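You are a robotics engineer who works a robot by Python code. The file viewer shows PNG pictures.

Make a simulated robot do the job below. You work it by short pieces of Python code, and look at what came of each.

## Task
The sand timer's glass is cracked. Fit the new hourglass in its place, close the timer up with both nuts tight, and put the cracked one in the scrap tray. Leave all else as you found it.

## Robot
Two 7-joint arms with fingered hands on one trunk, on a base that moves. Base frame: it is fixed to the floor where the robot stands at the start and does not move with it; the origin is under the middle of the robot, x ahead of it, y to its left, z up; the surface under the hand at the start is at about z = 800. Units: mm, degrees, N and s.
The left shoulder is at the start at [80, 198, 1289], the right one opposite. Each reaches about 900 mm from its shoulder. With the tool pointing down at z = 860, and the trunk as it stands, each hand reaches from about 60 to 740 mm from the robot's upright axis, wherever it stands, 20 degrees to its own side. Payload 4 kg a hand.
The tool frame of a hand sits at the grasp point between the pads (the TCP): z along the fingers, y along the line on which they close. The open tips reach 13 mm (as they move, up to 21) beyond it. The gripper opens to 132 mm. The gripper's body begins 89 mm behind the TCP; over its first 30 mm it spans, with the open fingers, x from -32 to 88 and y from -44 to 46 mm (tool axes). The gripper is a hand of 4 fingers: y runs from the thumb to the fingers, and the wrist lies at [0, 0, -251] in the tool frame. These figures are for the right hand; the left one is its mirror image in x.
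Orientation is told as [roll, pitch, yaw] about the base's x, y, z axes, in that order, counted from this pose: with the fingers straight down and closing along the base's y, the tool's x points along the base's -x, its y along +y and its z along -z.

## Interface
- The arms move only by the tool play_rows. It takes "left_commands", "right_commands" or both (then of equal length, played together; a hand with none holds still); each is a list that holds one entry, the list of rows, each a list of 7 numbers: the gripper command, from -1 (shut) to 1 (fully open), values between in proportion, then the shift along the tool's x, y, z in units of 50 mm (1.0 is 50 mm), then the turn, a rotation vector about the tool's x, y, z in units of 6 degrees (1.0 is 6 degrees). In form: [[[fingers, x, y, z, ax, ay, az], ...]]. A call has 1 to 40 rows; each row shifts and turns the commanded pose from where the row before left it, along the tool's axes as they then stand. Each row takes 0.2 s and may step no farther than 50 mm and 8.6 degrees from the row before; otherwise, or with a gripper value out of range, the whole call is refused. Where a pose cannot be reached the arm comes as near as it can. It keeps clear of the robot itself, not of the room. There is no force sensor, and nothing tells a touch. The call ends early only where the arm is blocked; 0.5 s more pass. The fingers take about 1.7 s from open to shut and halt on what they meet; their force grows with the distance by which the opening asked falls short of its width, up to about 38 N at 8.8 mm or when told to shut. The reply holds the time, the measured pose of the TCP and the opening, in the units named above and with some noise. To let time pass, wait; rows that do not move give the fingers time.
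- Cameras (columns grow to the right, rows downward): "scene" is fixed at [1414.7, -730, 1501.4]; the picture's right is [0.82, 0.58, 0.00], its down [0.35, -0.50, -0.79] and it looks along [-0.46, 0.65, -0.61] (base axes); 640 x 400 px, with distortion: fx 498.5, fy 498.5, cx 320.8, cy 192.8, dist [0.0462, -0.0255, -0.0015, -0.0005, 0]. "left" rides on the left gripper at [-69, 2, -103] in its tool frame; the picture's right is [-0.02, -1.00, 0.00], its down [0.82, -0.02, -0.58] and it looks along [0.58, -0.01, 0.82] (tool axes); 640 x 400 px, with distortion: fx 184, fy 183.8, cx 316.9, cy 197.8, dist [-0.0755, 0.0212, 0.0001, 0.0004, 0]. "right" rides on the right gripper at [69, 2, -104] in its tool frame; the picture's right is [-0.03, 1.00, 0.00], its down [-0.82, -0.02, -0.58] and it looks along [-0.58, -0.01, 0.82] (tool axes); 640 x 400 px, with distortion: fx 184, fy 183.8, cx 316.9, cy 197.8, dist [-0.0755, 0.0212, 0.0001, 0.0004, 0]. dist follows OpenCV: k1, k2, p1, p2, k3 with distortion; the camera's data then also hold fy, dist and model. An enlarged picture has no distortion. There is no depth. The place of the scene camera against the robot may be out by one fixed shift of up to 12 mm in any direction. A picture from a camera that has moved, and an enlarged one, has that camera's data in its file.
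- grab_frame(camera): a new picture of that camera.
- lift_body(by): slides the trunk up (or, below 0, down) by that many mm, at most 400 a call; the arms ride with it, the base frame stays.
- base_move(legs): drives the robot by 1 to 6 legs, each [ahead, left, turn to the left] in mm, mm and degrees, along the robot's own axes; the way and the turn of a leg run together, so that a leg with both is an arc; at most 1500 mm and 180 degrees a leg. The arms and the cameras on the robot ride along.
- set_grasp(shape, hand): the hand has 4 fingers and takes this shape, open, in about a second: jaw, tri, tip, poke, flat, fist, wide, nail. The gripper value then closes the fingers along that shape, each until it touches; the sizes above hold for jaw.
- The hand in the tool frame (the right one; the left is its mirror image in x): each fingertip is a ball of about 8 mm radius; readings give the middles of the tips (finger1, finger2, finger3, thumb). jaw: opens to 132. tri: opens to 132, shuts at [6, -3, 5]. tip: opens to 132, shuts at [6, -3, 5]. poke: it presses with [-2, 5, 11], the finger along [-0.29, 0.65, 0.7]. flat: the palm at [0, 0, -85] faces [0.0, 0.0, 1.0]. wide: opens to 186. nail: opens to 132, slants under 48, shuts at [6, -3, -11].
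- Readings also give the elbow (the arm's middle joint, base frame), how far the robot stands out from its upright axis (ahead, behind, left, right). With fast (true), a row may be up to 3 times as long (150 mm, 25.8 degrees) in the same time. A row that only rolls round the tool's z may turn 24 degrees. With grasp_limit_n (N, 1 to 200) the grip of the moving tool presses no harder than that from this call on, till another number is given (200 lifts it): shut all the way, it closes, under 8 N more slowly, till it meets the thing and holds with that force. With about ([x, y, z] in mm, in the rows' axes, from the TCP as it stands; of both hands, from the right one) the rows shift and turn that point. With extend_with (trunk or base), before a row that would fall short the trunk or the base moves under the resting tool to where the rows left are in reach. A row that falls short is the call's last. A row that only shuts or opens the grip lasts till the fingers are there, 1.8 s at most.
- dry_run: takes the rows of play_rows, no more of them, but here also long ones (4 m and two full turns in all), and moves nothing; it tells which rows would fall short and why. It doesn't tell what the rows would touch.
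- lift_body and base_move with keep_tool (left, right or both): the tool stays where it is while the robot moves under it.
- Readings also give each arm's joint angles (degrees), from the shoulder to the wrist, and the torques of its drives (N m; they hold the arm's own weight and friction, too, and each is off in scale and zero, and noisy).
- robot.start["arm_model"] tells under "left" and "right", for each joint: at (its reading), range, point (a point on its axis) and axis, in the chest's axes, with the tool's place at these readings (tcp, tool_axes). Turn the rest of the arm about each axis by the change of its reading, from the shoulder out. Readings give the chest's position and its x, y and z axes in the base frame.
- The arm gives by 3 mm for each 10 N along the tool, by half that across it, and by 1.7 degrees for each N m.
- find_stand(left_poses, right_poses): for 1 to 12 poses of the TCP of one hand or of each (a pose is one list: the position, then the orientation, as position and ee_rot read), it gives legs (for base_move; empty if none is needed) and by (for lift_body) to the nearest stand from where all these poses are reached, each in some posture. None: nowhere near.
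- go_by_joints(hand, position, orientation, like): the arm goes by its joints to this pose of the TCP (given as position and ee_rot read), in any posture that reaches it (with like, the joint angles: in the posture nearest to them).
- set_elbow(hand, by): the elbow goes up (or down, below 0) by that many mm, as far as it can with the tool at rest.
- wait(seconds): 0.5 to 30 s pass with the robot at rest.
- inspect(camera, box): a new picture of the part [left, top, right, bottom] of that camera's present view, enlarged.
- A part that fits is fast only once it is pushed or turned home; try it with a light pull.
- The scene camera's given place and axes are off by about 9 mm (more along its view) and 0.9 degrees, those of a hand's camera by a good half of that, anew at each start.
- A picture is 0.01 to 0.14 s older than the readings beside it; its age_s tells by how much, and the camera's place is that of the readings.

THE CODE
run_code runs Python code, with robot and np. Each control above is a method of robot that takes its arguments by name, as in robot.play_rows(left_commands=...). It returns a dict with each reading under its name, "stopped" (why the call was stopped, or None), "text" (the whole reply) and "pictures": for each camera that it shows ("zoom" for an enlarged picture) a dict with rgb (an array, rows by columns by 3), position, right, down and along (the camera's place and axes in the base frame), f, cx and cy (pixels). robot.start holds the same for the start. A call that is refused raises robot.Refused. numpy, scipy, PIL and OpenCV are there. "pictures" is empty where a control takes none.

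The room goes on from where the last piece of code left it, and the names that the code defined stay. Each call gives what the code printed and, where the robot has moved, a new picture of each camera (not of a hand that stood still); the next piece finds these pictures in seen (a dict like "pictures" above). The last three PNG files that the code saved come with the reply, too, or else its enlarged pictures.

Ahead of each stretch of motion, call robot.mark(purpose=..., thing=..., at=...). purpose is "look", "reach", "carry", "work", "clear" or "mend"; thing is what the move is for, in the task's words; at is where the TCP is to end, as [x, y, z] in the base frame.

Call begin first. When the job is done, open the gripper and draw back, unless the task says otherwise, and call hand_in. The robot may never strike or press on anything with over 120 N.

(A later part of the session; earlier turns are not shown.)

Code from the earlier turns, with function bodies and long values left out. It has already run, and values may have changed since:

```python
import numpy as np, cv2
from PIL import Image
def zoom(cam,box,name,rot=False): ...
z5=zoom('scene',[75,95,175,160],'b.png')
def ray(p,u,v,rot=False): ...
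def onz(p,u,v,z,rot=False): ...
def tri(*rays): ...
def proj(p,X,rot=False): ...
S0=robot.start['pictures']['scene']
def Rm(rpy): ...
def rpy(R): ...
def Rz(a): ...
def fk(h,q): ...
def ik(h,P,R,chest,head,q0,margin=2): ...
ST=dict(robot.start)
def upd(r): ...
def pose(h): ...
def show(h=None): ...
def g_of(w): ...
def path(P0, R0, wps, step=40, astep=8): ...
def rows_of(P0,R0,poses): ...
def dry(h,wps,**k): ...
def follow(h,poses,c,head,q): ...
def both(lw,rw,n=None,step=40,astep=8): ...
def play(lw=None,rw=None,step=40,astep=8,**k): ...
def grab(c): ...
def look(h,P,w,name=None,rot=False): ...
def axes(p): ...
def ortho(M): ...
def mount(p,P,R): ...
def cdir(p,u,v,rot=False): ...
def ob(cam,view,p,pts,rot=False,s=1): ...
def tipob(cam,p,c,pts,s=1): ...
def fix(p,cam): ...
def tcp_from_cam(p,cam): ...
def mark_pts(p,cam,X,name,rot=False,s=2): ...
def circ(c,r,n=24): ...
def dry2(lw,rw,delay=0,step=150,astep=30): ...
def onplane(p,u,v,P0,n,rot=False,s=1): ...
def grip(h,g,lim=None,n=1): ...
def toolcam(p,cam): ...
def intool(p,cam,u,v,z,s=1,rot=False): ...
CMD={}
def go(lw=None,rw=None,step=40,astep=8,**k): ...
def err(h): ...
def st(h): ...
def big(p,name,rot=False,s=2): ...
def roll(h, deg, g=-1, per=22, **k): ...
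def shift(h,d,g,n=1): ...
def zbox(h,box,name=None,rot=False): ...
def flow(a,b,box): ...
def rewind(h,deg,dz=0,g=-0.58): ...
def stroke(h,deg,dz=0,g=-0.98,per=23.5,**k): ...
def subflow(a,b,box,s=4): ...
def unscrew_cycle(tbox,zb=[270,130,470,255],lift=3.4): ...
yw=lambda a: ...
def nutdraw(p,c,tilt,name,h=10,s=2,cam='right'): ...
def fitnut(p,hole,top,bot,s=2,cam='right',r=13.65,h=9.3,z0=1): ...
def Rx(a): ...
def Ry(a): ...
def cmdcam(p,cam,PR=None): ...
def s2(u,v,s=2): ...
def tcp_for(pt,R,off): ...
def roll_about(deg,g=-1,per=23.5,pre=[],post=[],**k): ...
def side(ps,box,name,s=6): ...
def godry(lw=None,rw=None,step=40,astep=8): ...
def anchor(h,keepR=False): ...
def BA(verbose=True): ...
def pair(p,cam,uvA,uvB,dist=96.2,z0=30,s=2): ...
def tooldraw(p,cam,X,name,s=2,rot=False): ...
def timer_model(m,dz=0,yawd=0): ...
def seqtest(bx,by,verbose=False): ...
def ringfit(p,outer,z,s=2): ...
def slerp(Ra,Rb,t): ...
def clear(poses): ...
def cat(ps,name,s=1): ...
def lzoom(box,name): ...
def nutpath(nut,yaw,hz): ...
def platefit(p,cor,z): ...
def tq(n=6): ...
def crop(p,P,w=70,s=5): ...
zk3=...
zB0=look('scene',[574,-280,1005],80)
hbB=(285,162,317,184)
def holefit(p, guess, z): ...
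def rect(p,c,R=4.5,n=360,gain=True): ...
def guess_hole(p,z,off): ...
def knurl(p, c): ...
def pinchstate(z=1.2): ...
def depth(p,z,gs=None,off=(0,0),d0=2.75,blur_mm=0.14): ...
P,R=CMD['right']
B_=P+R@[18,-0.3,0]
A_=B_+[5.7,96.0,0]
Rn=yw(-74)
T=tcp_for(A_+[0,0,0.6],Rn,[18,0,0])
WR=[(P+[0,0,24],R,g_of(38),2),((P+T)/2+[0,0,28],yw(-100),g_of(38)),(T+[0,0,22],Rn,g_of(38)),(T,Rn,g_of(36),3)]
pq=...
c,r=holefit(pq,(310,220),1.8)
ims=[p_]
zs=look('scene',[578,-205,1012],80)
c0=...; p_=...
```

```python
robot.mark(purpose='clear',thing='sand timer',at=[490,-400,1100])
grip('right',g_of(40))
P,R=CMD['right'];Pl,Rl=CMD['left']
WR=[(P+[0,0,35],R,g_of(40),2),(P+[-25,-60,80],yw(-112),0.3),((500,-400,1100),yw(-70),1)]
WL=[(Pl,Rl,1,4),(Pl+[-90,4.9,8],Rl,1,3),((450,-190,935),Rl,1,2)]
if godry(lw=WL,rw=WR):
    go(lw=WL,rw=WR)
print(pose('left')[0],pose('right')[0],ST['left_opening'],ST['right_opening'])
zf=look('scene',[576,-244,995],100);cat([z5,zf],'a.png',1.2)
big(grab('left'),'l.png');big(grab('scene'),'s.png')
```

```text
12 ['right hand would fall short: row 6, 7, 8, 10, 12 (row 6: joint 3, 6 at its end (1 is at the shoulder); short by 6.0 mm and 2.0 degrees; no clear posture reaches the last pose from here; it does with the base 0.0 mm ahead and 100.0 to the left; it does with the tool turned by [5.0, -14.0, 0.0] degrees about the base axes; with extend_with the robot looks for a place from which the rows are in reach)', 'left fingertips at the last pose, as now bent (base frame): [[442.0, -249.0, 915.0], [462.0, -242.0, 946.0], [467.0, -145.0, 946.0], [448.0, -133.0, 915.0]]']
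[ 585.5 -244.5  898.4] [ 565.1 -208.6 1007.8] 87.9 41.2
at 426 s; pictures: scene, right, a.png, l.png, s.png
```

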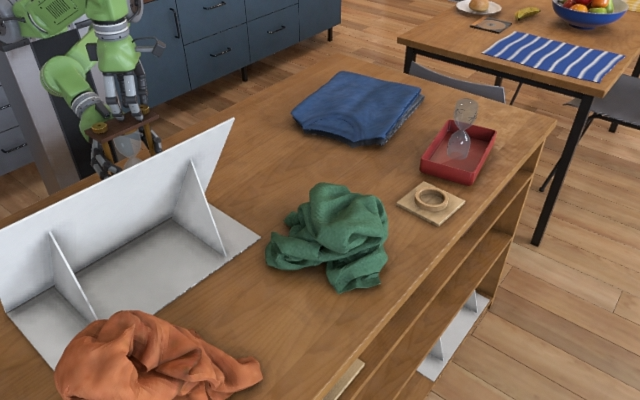

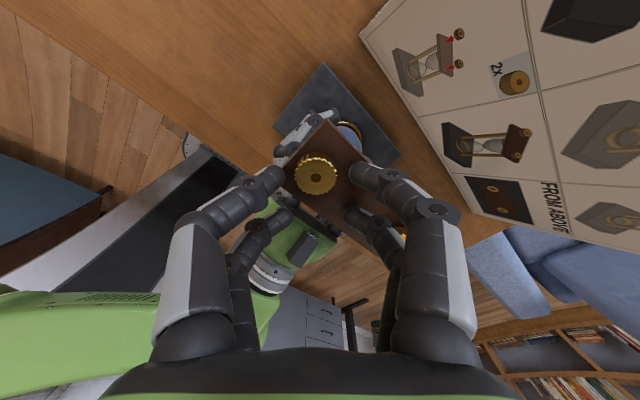

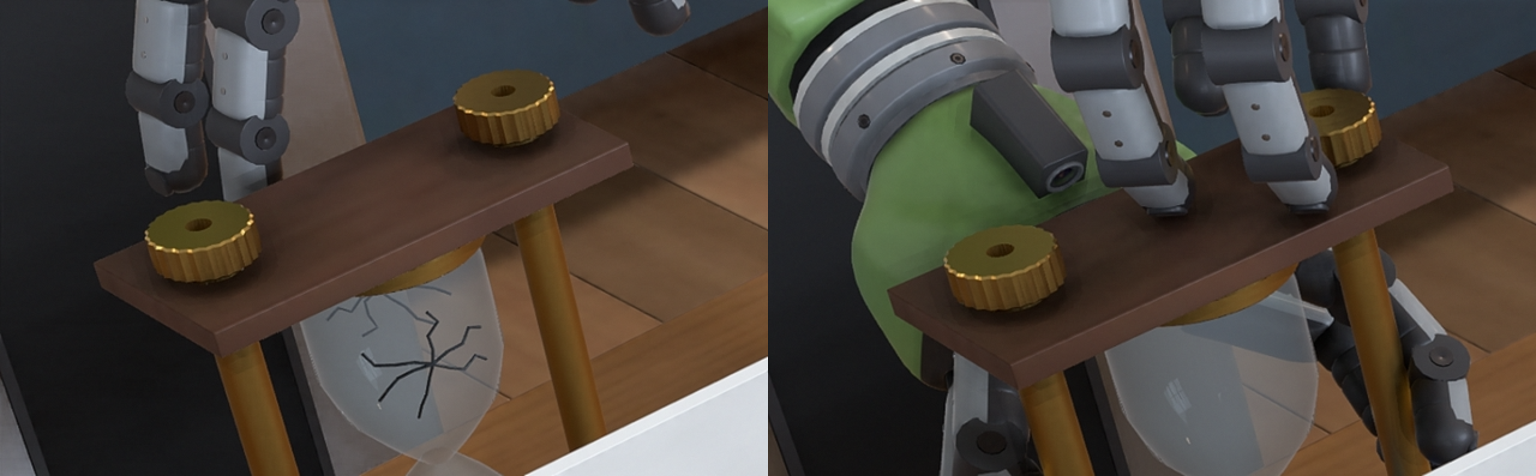

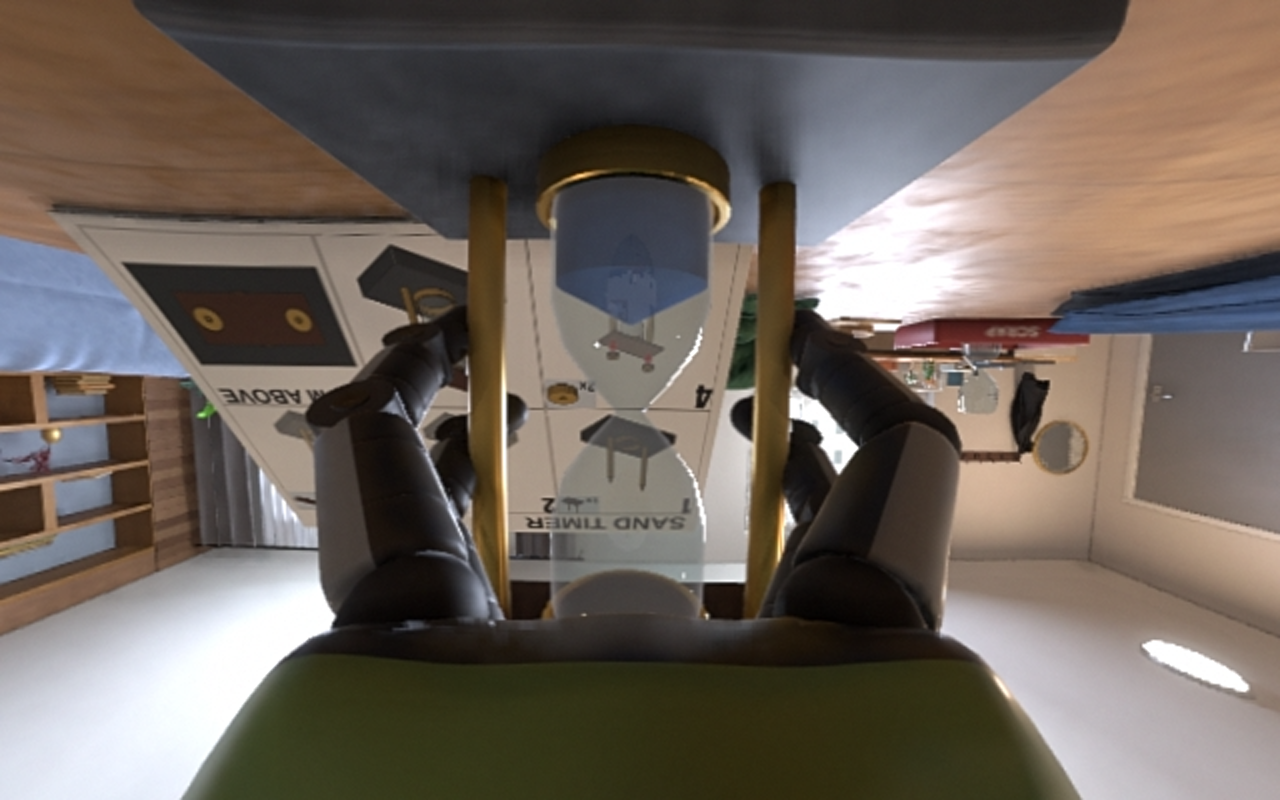

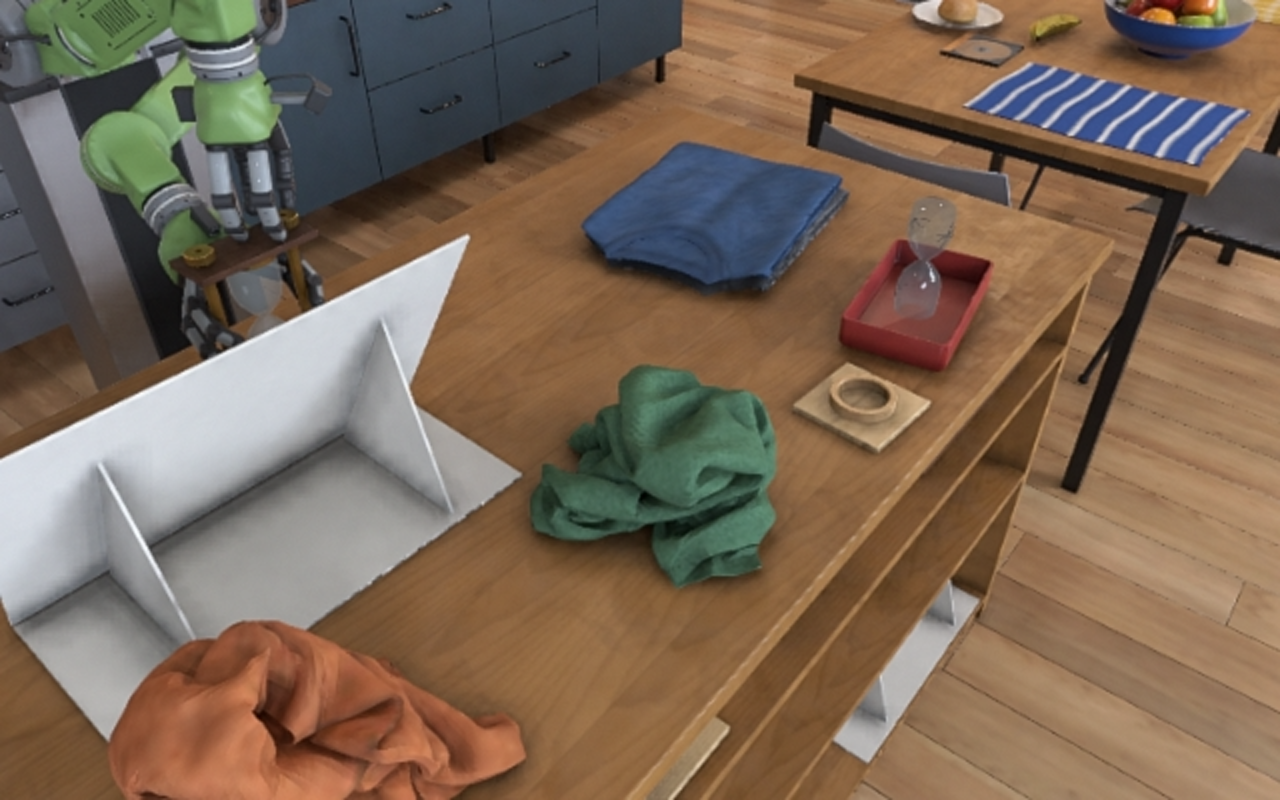

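```python
P,R=CMD['right'];Pl,Rl=CMD['left']
WL=[(Pl,Rl,1,5),(Pl+[-90,4.9,8],Rl,1,3),((450,-190,935),Rl,1,2)]
cands=[[(P+[0,0,35],R,g_of(40),2),(P+[-5,-70,50],yw(-118),0.3),((545,-440,1060),yw(-85),1)],
       [(P+[0,0,35],R,g_of(40),2),(P+[-5,-70,50],Ry(-5)@yw(-118),0.3),((545,-440,1060),Ry(-15)@yw(-85),1)],
       [(P+[0,0,35],R,g_of(40),2),(P+[5,-70,50],Ry(-6)@yw(-120),0.3),((570,-450,1060),Ry(-20)@yw(-90),1)]]
for WR in cands:
    if godry(lw=WL,rw=WR):
        robot.mark(purpose='clear',thing='sand timer',at=[float(v) for v in WR[-1][0]])
        go(lw=WL,rw=WR);break
print(pose('left')[0],pose('right')[0],ST['left_opening'],ST['right_opening'])
zf=look('scene',[576,-244,995],100);cat([z5,zf],'a.png',1.2)
lf=zbox('left',[215,95,385,285]);Image.fromarray(cv2.resize(lf['rgb'],None,fx=2,fy=2,interpolation=cv2.INTER_CUBIC)).rotate(180).save('l.png');big(grab('scene'),'s.png')
```

```text
10 ok
[ 451.2 -190.2  936. ] [ 547.6 -438.5 1058.3] 131.1 131.6
at 429 s; pictures: scene, right, left, a.png, l.png, s.png
```

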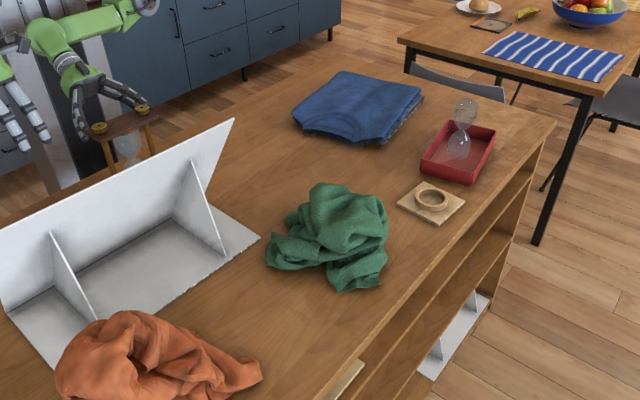

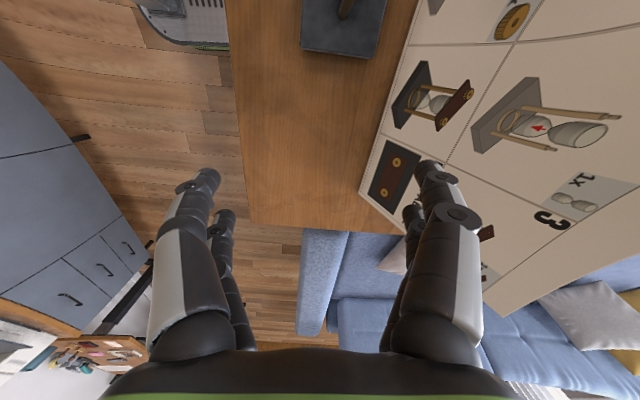

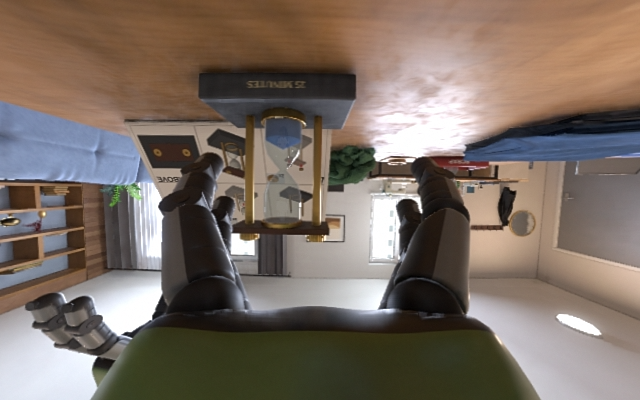

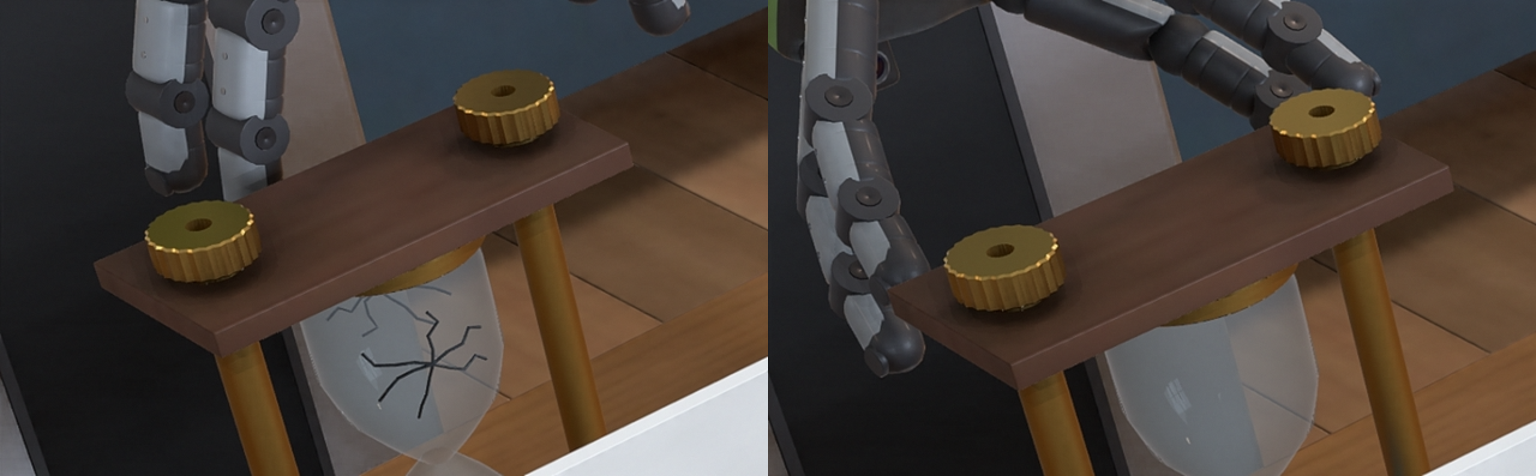

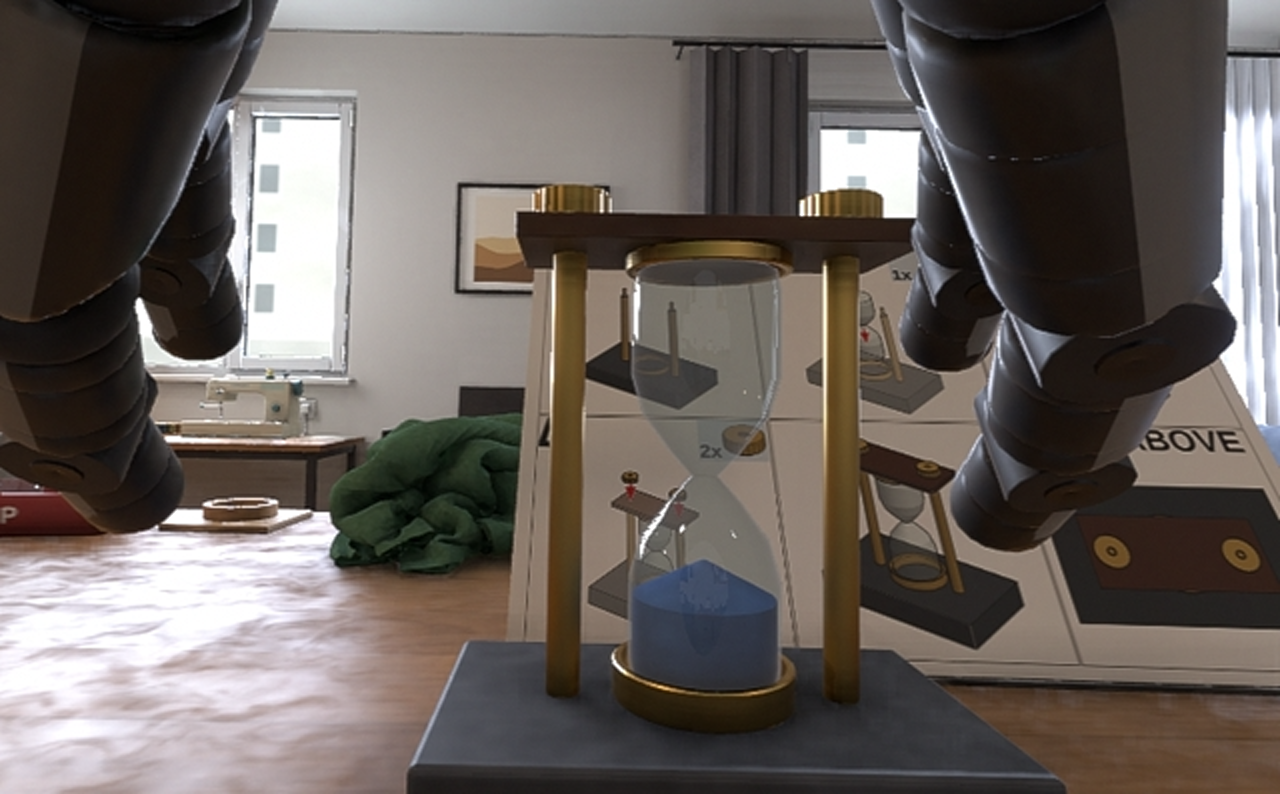

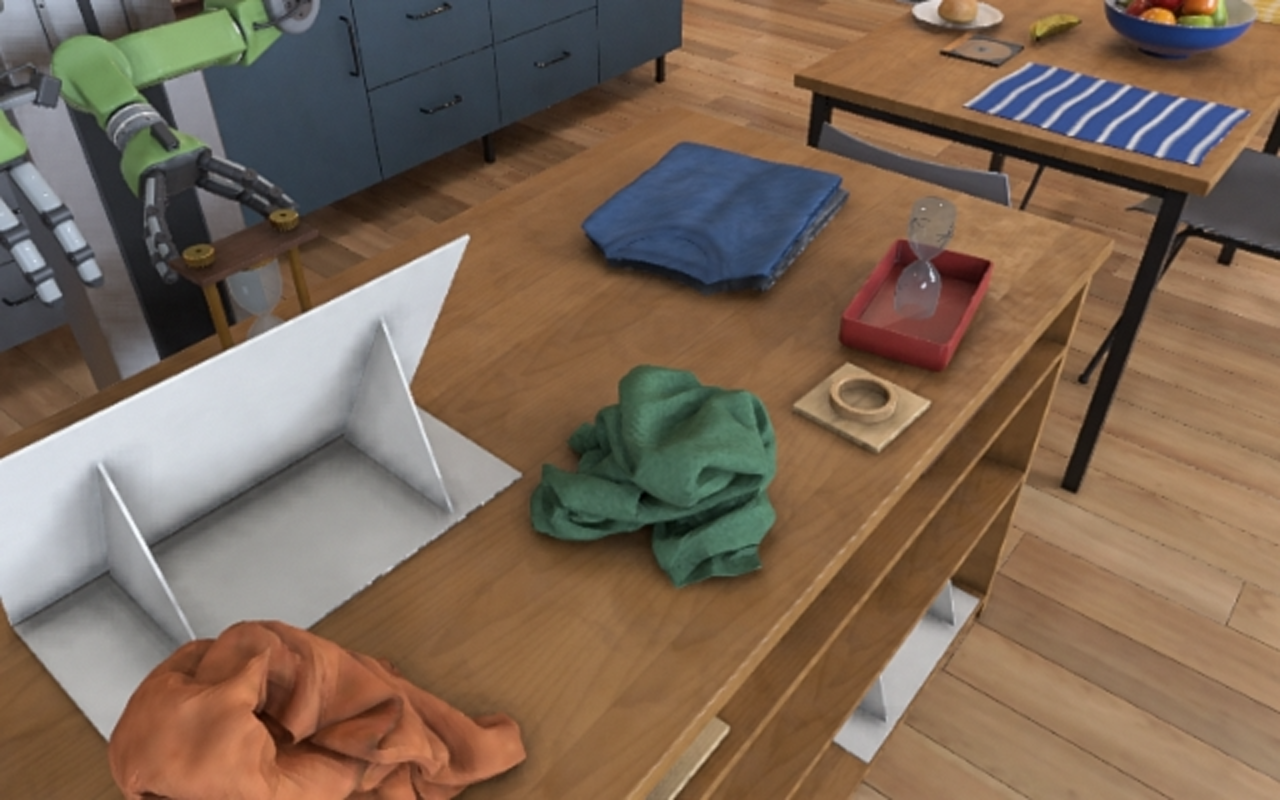

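```python
sE=grab('scene');cat([S0,sE],'a.png',1.25)
for nm,b in(('card',(150,120,260,260)),('blue',(295,70,425,148)),('green',(265,180,392,295)),('orange',(55,310,262,398)),('tray',(418,150,480,187)),('holder',(396,205,466,228))): print(nm,subflow(S0,sE,b))
big(look('scene',[1083,323,870],130),'b.png')
```

```text
card (0.0, 0.0, 1.0)
blue (0.0, 0.0, 1.0)
green (0.0, 0.0, 1.0)
orange (0.0, 0.0, 1.0)
tray (0.25, 0.0, 0.64)
holder (0.0, 0.0, 0.98)
at 429 s; pictures: a.png, b.png
```

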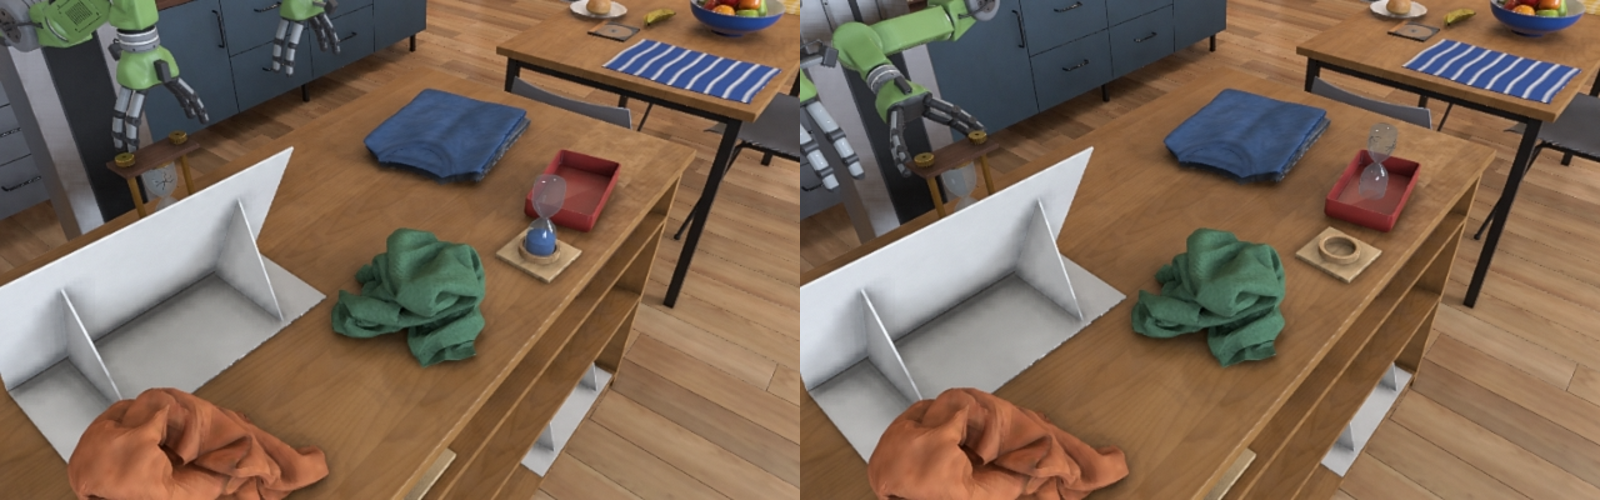

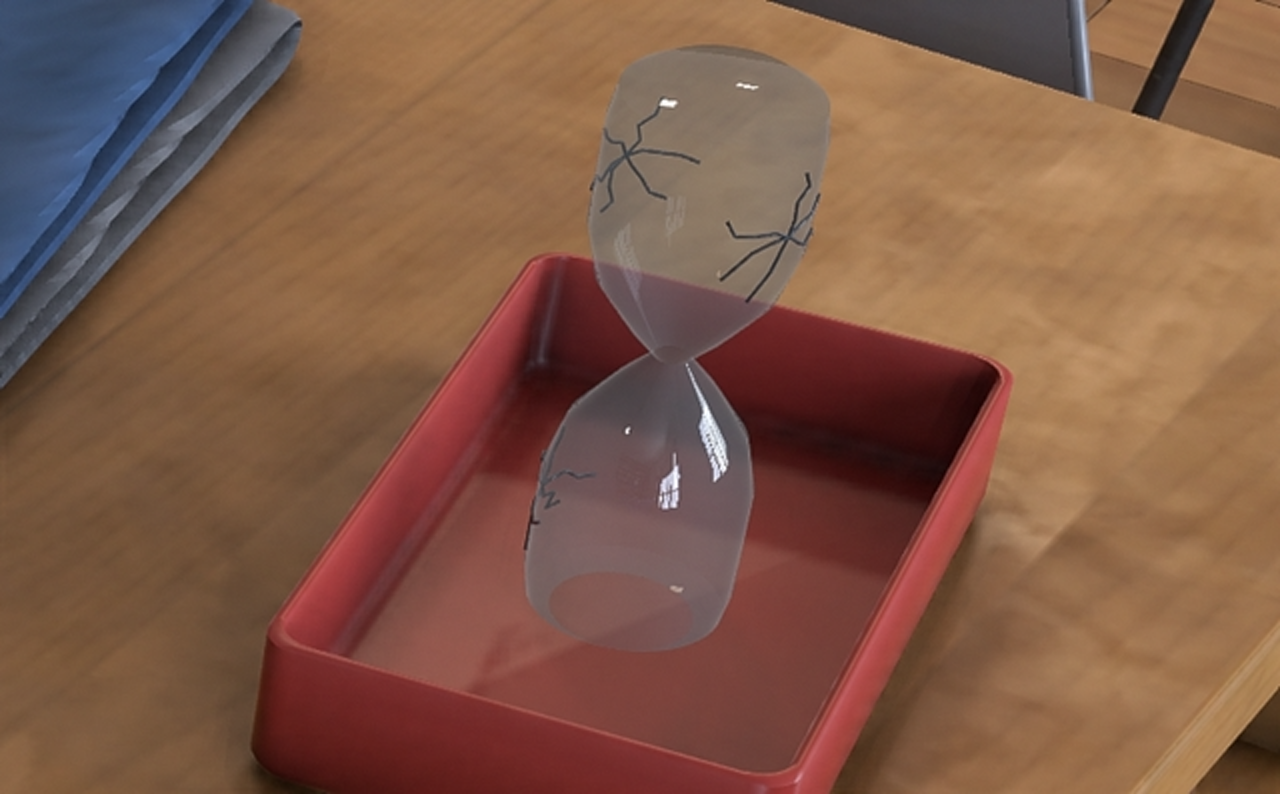

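Request:
hand_in()

```text
Handed in.
```

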